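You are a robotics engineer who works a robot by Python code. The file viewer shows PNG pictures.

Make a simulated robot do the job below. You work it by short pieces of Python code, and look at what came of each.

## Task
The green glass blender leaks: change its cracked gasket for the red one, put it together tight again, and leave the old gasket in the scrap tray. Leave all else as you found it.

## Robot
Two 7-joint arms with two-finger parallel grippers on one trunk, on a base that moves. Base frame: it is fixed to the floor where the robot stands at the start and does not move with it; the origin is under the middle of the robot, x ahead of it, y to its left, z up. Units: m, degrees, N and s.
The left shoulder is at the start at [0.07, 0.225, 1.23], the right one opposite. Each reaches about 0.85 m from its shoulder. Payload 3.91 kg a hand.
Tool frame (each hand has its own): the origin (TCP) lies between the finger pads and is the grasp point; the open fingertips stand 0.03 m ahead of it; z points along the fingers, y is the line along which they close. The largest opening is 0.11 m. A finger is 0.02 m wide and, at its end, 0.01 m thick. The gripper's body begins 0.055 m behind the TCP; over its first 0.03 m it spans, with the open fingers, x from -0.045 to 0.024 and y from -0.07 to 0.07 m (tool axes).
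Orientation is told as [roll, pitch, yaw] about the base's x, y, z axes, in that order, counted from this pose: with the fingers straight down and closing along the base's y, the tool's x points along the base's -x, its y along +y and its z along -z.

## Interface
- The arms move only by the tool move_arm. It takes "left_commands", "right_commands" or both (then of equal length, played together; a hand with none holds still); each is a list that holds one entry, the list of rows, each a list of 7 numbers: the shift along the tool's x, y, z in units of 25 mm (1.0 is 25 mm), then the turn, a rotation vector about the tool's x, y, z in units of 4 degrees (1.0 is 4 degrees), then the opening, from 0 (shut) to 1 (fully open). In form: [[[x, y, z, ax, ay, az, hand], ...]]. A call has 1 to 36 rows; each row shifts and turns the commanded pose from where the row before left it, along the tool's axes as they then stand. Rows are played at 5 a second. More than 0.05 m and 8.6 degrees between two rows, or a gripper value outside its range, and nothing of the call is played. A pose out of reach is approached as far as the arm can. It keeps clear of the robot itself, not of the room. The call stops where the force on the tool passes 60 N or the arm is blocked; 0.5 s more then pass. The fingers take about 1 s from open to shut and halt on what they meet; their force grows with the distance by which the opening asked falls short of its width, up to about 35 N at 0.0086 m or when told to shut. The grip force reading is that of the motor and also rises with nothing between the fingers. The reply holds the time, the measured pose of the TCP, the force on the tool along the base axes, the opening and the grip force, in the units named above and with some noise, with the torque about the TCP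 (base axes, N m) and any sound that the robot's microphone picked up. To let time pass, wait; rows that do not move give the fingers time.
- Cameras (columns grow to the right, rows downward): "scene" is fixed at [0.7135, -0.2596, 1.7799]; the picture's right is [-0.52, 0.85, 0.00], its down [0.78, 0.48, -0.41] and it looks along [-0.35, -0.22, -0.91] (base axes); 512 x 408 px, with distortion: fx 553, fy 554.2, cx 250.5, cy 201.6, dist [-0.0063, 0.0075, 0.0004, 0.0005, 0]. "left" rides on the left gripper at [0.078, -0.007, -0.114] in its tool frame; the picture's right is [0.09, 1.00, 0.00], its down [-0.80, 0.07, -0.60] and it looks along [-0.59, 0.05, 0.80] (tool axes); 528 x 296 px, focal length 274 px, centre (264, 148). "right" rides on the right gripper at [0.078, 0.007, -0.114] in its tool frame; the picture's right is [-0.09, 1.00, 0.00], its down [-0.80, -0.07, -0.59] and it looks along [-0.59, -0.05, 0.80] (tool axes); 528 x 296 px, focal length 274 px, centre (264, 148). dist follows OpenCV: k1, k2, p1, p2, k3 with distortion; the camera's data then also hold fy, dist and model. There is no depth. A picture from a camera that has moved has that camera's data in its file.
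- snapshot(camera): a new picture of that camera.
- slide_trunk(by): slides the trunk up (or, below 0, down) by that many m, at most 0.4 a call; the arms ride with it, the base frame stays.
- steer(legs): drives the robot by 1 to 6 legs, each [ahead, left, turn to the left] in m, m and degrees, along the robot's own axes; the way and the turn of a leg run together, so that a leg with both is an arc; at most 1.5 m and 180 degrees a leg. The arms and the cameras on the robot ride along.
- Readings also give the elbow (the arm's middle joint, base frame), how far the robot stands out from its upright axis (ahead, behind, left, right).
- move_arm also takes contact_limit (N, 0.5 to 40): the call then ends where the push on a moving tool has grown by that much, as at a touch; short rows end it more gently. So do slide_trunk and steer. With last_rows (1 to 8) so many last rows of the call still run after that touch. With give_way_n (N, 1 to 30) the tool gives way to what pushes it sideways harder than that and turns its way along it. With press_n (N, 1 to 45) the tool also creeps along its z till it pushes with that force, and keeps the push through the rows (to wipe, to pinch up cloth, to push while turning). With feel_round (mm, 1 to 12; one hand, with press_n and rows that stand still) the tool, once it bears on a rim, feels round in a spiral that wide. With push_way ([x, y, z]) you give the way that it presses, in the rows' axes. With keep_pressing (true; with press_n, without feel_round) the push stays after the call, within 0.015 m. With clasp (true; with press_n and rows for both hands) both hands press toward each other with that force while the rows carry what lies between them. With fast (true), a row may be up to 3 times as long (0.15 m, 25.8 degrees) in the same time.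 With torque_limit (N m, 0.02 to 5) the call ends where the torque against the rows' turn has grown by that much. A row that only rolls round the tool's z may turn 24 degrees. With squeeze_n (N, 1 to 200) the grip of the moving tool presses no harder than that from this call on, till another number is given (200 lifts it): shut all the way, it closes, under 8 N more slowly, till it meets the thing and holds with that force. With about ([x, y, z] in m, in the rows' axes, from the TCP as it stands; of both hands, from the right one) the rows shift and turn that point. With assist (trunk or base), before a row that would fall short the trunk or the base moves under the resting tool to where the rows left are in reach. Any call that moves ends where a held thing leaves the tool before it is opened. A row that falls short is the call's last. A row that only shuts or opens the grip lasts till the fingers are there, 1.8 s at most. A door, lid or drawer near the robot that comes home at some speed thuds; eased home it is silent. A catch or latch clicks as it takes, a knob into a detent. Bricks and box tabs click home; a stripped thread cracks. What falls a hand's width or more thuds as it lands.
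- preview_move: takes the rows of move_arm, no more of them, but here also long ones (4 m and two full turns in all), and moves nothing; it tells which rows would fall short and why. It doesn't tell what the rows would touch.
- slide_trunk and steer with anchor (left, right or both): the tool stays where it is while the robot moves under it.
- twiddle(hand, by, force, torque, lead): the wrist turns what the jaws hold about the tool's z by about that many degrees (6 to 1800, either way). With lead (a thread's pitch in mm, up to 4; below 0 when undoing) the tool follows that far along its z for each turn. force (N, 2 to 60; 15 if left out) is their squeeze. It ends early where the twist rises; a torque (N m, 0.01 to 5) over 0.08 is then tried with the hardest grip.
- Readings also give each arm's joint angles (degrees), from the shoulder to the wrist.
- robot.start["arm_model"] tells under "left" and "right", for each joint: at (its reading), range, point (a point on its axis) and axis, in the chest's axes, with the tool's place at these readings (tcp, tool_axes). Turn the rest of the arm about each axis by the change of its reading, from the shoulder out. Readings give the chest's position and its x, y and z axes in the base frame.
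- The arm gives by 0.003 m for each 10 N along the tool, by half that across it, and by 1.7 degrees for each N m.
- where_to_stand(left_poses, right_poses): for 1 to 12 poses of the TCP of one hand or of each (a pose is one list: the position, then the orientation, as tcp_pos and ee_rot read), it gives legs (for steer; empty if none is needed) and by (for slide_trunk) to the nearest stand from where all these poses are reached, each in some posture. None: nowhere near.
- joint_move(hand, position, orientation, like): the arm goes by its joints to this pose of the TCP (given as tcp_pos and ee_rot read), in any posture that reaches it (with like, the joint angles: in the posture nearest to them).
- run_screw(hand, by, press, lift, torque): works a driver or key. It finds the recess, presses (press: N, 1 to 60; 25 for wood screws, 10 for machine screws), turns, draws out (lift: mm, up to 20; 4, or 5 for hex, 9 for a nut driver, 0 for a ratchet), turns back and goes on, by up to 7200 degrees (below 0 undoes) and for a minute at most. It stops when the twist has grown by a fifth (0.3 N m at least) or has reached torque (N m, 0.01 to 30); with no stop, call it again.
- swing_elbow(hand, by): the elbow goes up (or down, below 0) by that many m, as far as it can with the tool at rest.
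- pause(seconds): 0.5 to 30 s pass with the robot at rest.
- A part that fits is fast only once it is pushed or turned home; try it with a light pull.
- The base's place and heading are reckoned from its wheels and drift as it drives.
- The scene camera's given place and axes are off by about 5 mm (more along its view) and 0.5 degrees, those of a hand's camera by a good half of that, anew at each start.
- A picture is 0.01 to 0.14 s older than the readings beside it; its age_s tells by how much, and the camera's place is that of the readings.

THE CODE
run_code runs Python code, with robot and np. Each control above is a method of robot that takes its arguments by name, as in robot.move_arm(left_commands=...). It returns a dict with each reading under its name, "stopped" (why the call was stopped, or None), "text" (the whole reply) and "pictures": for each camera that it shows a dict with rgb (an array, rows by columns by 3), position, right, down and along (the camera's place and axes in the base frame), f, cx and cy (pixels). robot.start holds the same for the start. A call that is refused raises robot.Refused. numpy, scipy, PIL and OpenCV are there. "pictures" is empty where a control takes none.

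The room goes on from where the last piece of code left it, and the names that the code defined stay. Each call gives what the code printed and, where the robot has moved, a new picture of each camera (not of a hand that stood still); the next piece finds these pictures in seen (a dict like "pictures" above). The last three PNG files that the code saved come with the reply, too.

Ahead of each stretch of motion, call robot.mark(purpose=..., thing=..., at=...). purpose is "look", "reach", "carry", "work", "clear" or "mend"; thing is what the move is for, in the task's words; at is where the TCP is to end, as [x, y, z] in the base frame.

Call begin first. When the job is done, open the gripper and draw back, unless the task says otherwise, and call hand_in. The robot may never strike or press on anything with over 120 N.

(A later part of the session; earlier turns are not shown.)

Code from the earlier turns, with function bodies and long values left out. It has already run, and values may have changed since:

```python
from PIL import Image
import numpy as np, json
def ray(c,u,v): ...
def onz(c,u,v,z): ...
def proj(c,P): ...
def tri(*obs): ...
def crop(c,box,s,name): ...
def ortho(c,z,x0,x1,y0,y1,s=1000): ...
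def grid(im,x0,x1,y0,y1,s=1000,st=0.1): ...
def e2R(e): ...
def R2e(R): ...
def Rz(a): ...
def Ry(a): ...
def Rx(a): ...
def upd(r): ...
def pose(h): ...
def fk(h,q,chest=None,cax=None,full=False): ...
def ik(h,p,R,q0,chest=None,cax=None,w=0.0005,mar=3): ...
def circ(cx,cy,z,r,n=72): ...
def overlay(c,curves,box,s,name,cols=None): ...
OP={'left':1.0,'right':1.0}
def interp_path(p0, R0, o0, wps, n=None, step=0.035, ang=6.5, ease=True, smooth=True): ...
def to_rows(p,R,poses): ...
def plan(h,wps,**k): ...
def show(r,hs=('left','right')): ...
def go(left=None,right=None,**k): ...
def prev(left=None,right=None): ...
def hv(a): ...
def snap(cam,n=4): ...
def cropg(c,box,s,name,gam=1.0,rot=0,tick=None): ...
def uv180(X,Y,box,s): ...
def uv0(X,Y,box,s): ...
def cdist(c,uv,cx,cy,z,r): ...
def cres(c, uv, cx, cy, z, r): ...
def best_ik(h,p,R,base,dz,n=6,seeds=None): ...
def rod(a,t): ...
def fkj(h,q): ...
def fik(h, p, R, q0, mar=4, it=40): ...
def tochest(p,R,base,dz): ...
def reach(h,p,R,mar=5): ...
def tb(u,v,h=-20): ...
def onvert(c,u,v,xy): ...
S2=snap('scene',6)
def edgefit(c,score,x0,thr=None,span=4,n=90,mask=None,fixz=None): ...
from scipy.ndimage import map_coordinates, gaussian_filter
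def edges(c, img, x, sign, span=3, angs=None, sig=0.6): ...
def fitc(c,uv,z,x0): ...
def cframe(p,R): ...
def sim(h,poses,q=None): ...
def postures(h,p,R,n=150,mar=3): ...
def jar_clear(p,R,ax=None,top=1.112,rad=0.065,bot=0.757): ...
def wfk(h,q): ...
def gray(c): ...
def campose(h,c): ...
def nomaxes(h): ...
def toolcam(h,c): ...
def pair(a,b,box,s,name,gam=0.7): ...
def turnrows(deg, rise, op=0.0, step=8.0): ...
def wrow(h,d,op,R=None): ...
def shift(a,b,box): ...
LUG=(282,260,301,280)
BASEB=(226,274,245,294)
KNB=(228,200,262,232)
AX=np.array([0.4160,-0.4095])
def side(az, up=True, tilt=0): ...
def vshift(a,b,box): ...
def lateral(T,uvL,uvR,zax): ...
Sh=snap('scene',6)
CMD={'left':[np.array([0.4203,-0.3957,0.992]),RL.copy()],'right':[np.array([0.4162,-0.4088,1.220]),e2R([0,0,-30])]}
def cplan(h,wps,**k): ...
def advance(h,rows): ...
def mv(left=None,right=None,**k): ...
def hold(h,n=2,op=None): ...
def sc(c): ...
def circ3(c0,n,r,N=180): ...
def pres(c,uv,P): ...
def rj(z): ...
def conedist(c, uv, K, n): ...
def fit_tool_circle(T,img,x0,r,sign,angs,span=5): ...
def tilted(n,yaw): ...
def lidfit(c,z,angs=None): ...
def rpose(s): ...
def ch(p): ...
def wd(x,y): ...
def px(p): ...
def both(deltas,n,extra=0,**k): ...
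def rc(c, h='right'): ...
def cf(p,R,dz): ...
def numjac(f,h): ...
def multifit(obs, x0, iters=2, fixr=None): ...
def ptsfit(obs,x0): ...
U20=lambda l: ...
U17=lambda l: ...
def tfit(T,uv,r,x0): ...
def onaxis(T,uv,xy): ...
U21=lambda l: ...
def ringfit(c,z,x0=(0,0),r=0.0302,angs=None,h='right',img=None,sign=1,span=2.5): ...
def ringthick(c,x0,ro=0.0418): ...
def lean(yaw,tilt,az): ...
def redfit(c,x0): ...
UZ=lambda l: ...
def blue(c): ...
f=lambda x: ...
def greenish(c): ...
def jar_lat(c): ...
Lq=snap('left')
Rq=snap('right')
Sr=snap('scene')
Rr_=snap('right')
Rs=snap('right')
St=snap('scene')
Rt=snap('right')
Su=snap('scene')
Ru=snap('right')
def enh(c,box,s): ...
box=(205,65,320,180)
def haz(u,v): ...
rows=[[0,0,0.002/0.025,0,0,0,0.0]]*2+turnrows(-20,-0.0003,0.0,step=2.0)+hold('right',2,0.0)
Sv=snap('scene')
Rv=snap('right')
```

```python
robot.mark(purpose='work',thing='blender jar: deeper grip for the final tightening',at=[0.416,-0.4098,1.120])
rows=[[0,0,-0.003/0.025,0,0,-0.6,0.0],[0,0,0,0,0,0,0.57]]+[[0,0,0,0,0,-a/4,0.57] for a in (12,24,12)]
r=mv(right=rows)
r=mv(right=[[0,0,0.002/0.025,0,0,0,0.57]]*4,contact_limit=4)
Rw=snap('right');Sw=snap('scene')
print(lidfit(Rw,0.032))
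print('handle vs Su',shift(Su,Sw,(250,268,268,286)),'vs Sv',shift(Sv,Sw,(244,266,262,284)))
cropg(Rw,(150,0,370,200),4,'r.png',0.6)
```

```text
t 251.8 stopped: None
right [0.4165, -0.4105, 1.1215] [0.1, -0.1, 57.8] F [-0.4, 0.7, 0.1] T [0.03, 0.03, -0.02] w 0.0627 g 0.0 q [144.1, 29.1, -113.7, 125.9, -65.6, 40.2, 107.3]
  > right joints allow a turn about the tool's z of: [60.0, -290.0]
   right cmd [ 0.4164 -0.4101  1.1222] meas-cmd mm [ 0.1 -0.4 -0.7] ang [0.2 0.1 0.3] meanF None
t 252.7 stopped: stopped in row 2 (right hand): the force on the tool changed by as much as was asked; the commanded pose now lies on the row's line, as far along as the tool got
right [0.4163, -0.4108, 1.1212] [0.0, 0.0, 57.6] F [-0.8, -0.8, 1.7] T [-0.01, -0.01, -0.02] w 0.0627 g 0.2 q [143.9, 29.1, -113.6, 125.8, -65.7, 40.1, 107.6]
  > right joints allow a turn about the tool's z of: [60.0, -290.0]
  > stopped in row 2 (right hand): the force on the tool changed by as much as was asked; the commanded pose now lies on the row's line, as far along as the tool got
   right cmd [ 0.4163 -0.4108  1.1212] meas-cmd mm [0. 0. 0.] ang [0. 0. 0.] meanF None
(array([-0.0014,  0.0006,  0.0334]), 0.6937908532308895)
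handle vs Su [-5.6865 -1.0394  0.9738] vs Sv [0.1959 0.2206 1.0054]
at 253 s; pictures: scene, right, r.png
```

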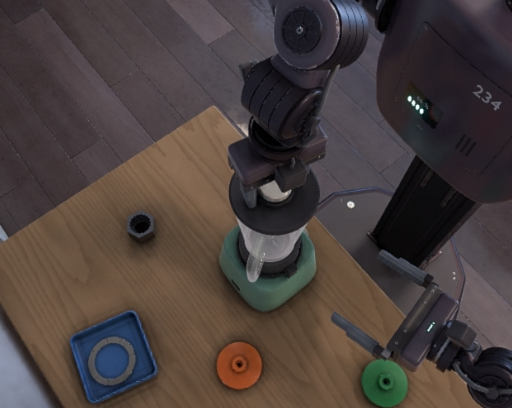

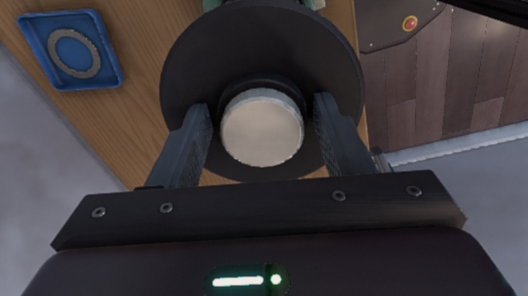

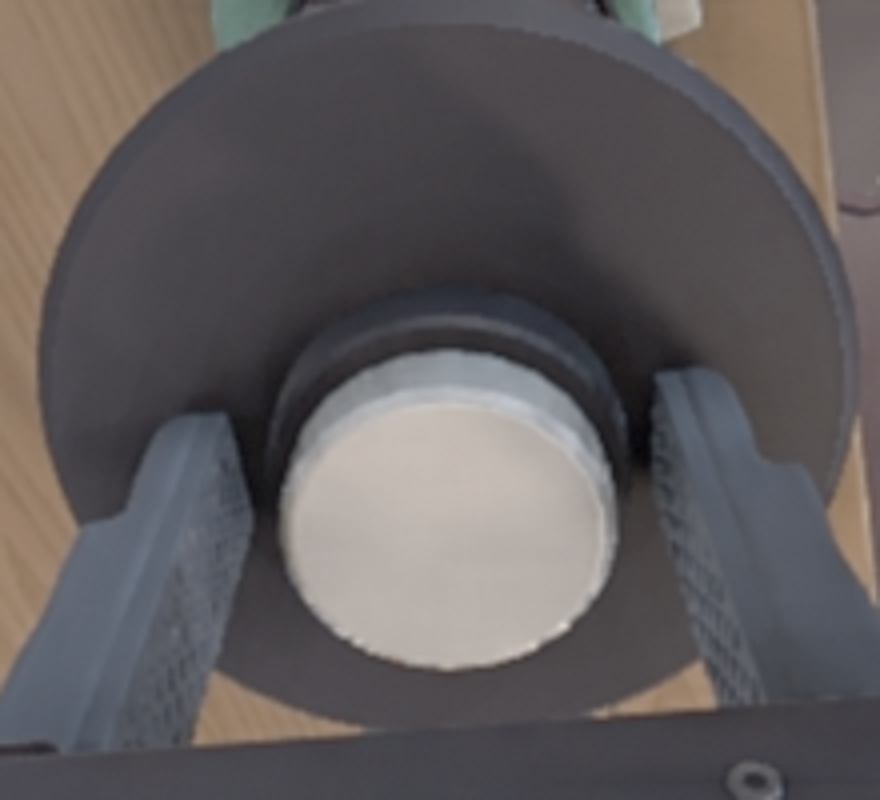

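```python
robot.mark(purpose='work',thing='blender jar: final tightening',at=[0.416,-0.4105,1.121])
r=mv(right=[[0,0,0,0,0,0,0.0]])
rows=hold('right',3,0.0)+turnrows(-26,0.0,0.0,step=2.0)+hold('right',2,0.0)
r=mv(right=rows,press_n=28,torque_limit=1.4)
Lx=snap('left');Sx=snap('scene');Rx=snap('right')
print(lidfit(Rx,0.033))
print('lid vs orig',shift(S2,Sx,KNB),'base',shift(Sh,Sx,BASEB),'handle',shift(Sw,Sx,(244,266,262,284)))
pair(Sw,Sx,(215,160,335,315),5.5,'p.png')
```

```text
t 253.8 stopped: None
right [0.4162, -0.4101, 1.1213] [0.0, -0.1, 57.5] F [-0.5, -1.2, 1.7] T [-0.01, 0.02, -0.01] w 0.0524 g 34.8 q [143.8, 29.1, -113.5, 125.9, -65.7, 40.0, 107.8]
  > right joints allow a turn about the tool's z of: [60.0, -290.0]
   right cmd [ 0.4163 -0.4108  1.1212] meas-cmd mm [-0.1  0.7  0.1] ang [ 0.1 -0.1 -0.1] meanF [-1.11, 0.1, 1.34]
t 255.8 stopped: stopped in row 7 (right hand): the torque grew by the amount asked; the commanded pose is now the measured one
right [0.4176, -0.4098, 1.1219] [0.1, 0.3, 55.6] F [-2.4, -1.4, 1.8] T [0.05, 0.02, 0.05] w 0.0523 g 34.8 q [143.2, 28.9, -112.8, 125.4, -66.6, 40.1, 109.4]
  > right joints allow a turn about the tool's z of: [60.0, -290.0]
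  > stopped in row 7 (right hand): the torque grew by the amount asked; the commanded pose is now the measured one
   right cmd [ 0.4176 -0.4098  1.1219] meas-cmd mm [0. 0. 0.] ang [0. 0. 0.] meanF None
(array([-0.0011,  0.0001,  0.0333]), 0.43762528625203573)
lid vs orig [0.0333 1.2754 1.0023] base [-0.0767 -0.0785  0.988 ] handle [-1.3618 -0.111   0.9789]
at 256 s; pictures: scene, right, p.png
```

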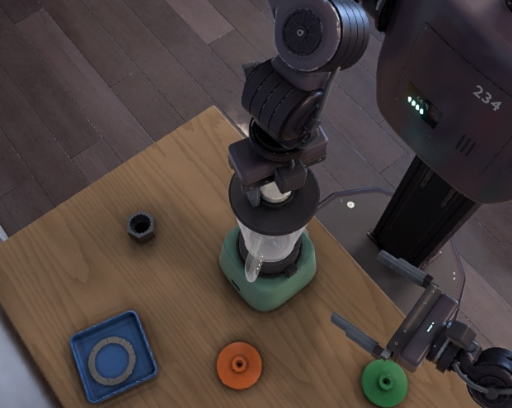

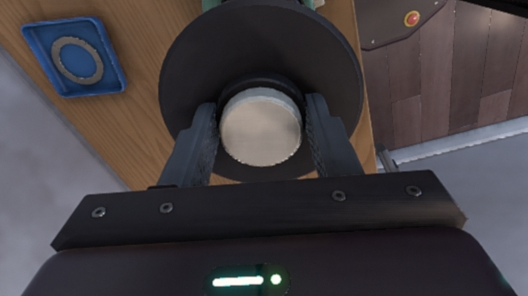

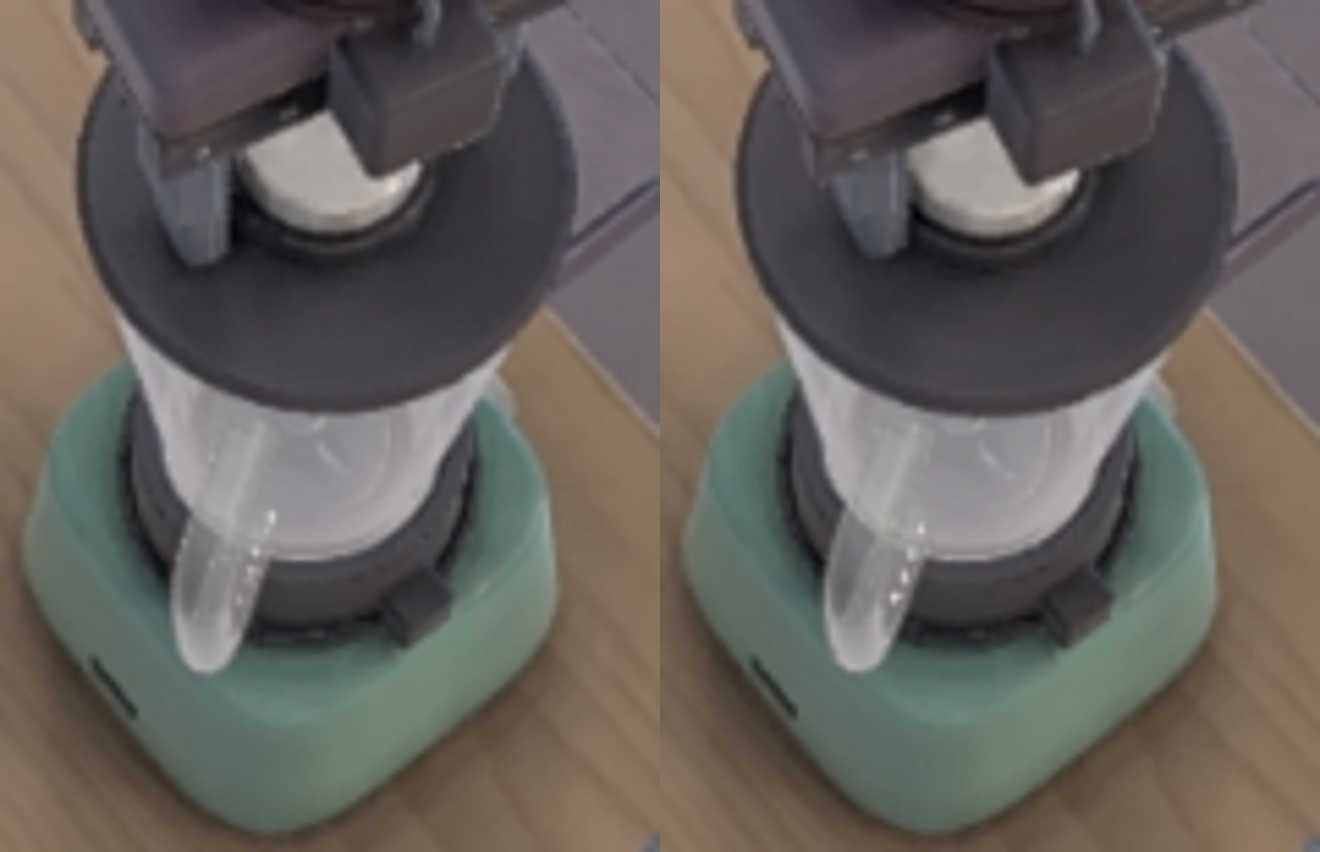

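```python
p,R=CMD['right']
tgt=np.array([0.385,-0.48,1.225])
robot.mark(purpose='clear',thing='blender lid',at=[float(x) for x in tgt])
OP['right']=0.7
rows=[[0,0,0,0,0,0,0.7]]+cplan('right',[(p+np.array([0,0,0.045]),R,0.9),(tgt,R,1.0)],n=8)
OP['right']=0.0
print(np.round(rows,2))
pv=robot.preview_move(right_commands=[rows]);print(pv['text'])
```

```text
[[ 0.    0.    0.    0.    0.    0.    0.7 ]
 [ 0.    0.   -0.36  0.   -0.    0.    0.74]
 [ 0.    0.   -0.73  0.    0.    0.    0.81]
 [ 0.01  0.   -0.81  0.    0.    0.    0.9 ]
 [ 0.27 -0.04 -0.68  0.    0.    0.    0.93]
 [ 0.63 -0.1  -0.61  0.    0.    0.    0.95]
 [ 0.92 -0.15 -0.51  0.    0.    0.    0.97]
 [ 0.83 -0.14 -0.3   0.    0.    0.    0.99]
 [ 0.42 -0.07 -0.11  0.    0.    0.    1.  ]]
every row is in reach
at 256 s; pictures: scene
```

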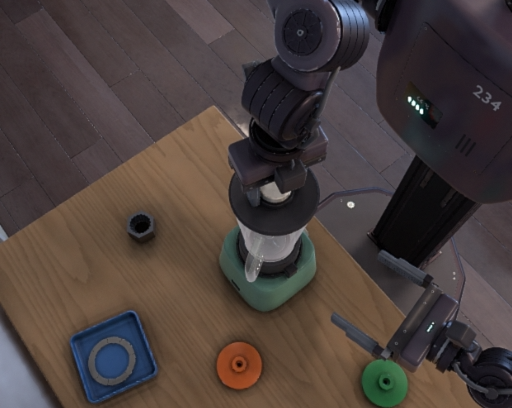

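```python
r=mv(right=rows)
Ly=snap('left');Sy=snap('scene');Ry=snap('right')
print('lid vs orig',shift(S2,Sy,KNB),'lug',shift(S2,Sy,LUG),'base',shift(S2,Sy,BASEB),'handle',shift(Sw,Sy,(244,266,262,284)))
pair(S2,Sy,(205,140,335,315),5,'p.png')
pair(Lq,Ly,(185,0,345,190),4,'q.png')
pair(S2,Sy,(0,60,512,408),1.4,'s.png',0.9)
```

```text
t 259.0 stopped: None
right [0.3846, -0.4791, 1.2222] [0.0, -0.2, 55.6] F [0.0, 0.1, 0.2] T [0.0, 0.0, 0.02] w 0.1103 g 0.0 q [162.3, 38.0, -119.8, 121.8, -80.3, 55.7, 87.4]
  > right joints allow a turn about the tool's z of: [80.0, -260.0]
   right cmd [ 0.385 -0.48   1.225] meas-cmd mm [-0.4  0.9 -2.8] ang [ 0.4 -0.4  0. ] meanF None
lid vs orig [-0.0141  0.2723  0.9552] lug [-0.1677 -0.1753  0.8837] base [-0.0044  0.0136  0.9925] handle [-1.3191 -0.6207  0.9892]
at 259 s; pictures: scene, right, p.png, q.png, s.png
```

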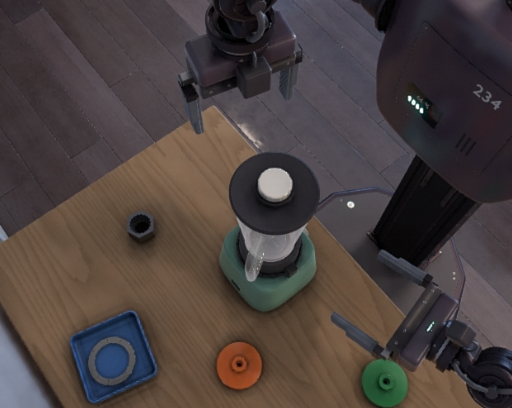

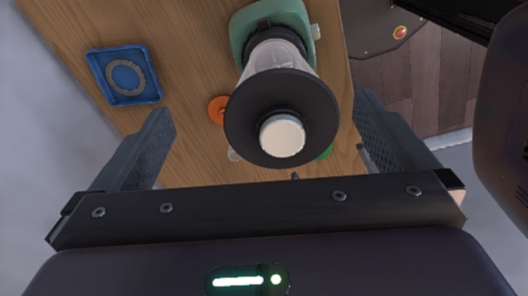

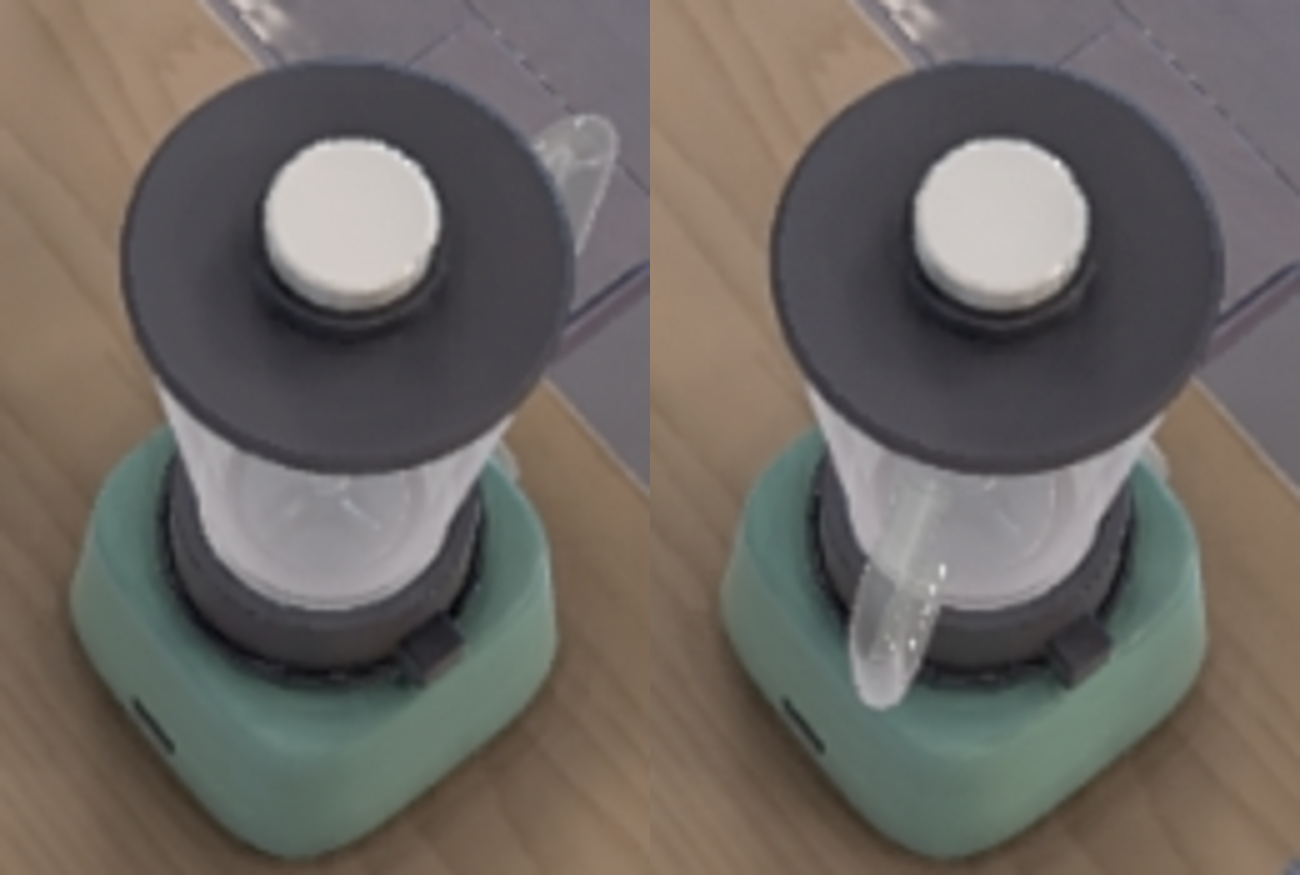

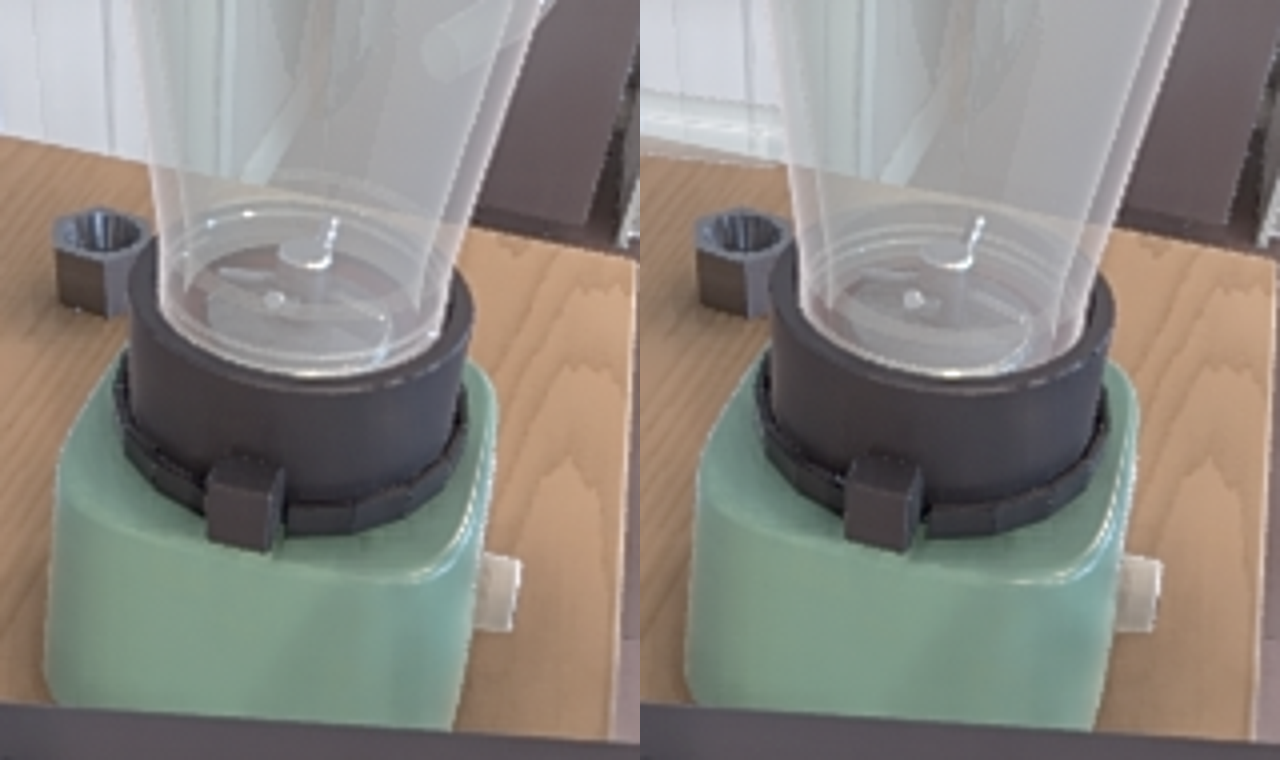

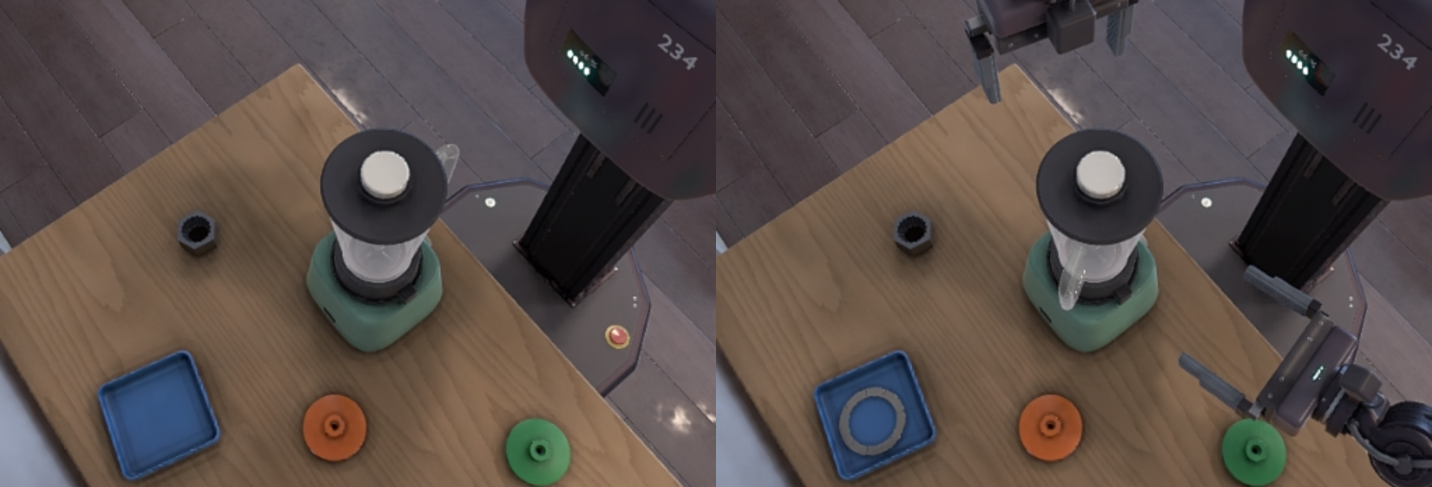

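Request:
hand_in()

```text
Handed in.
```

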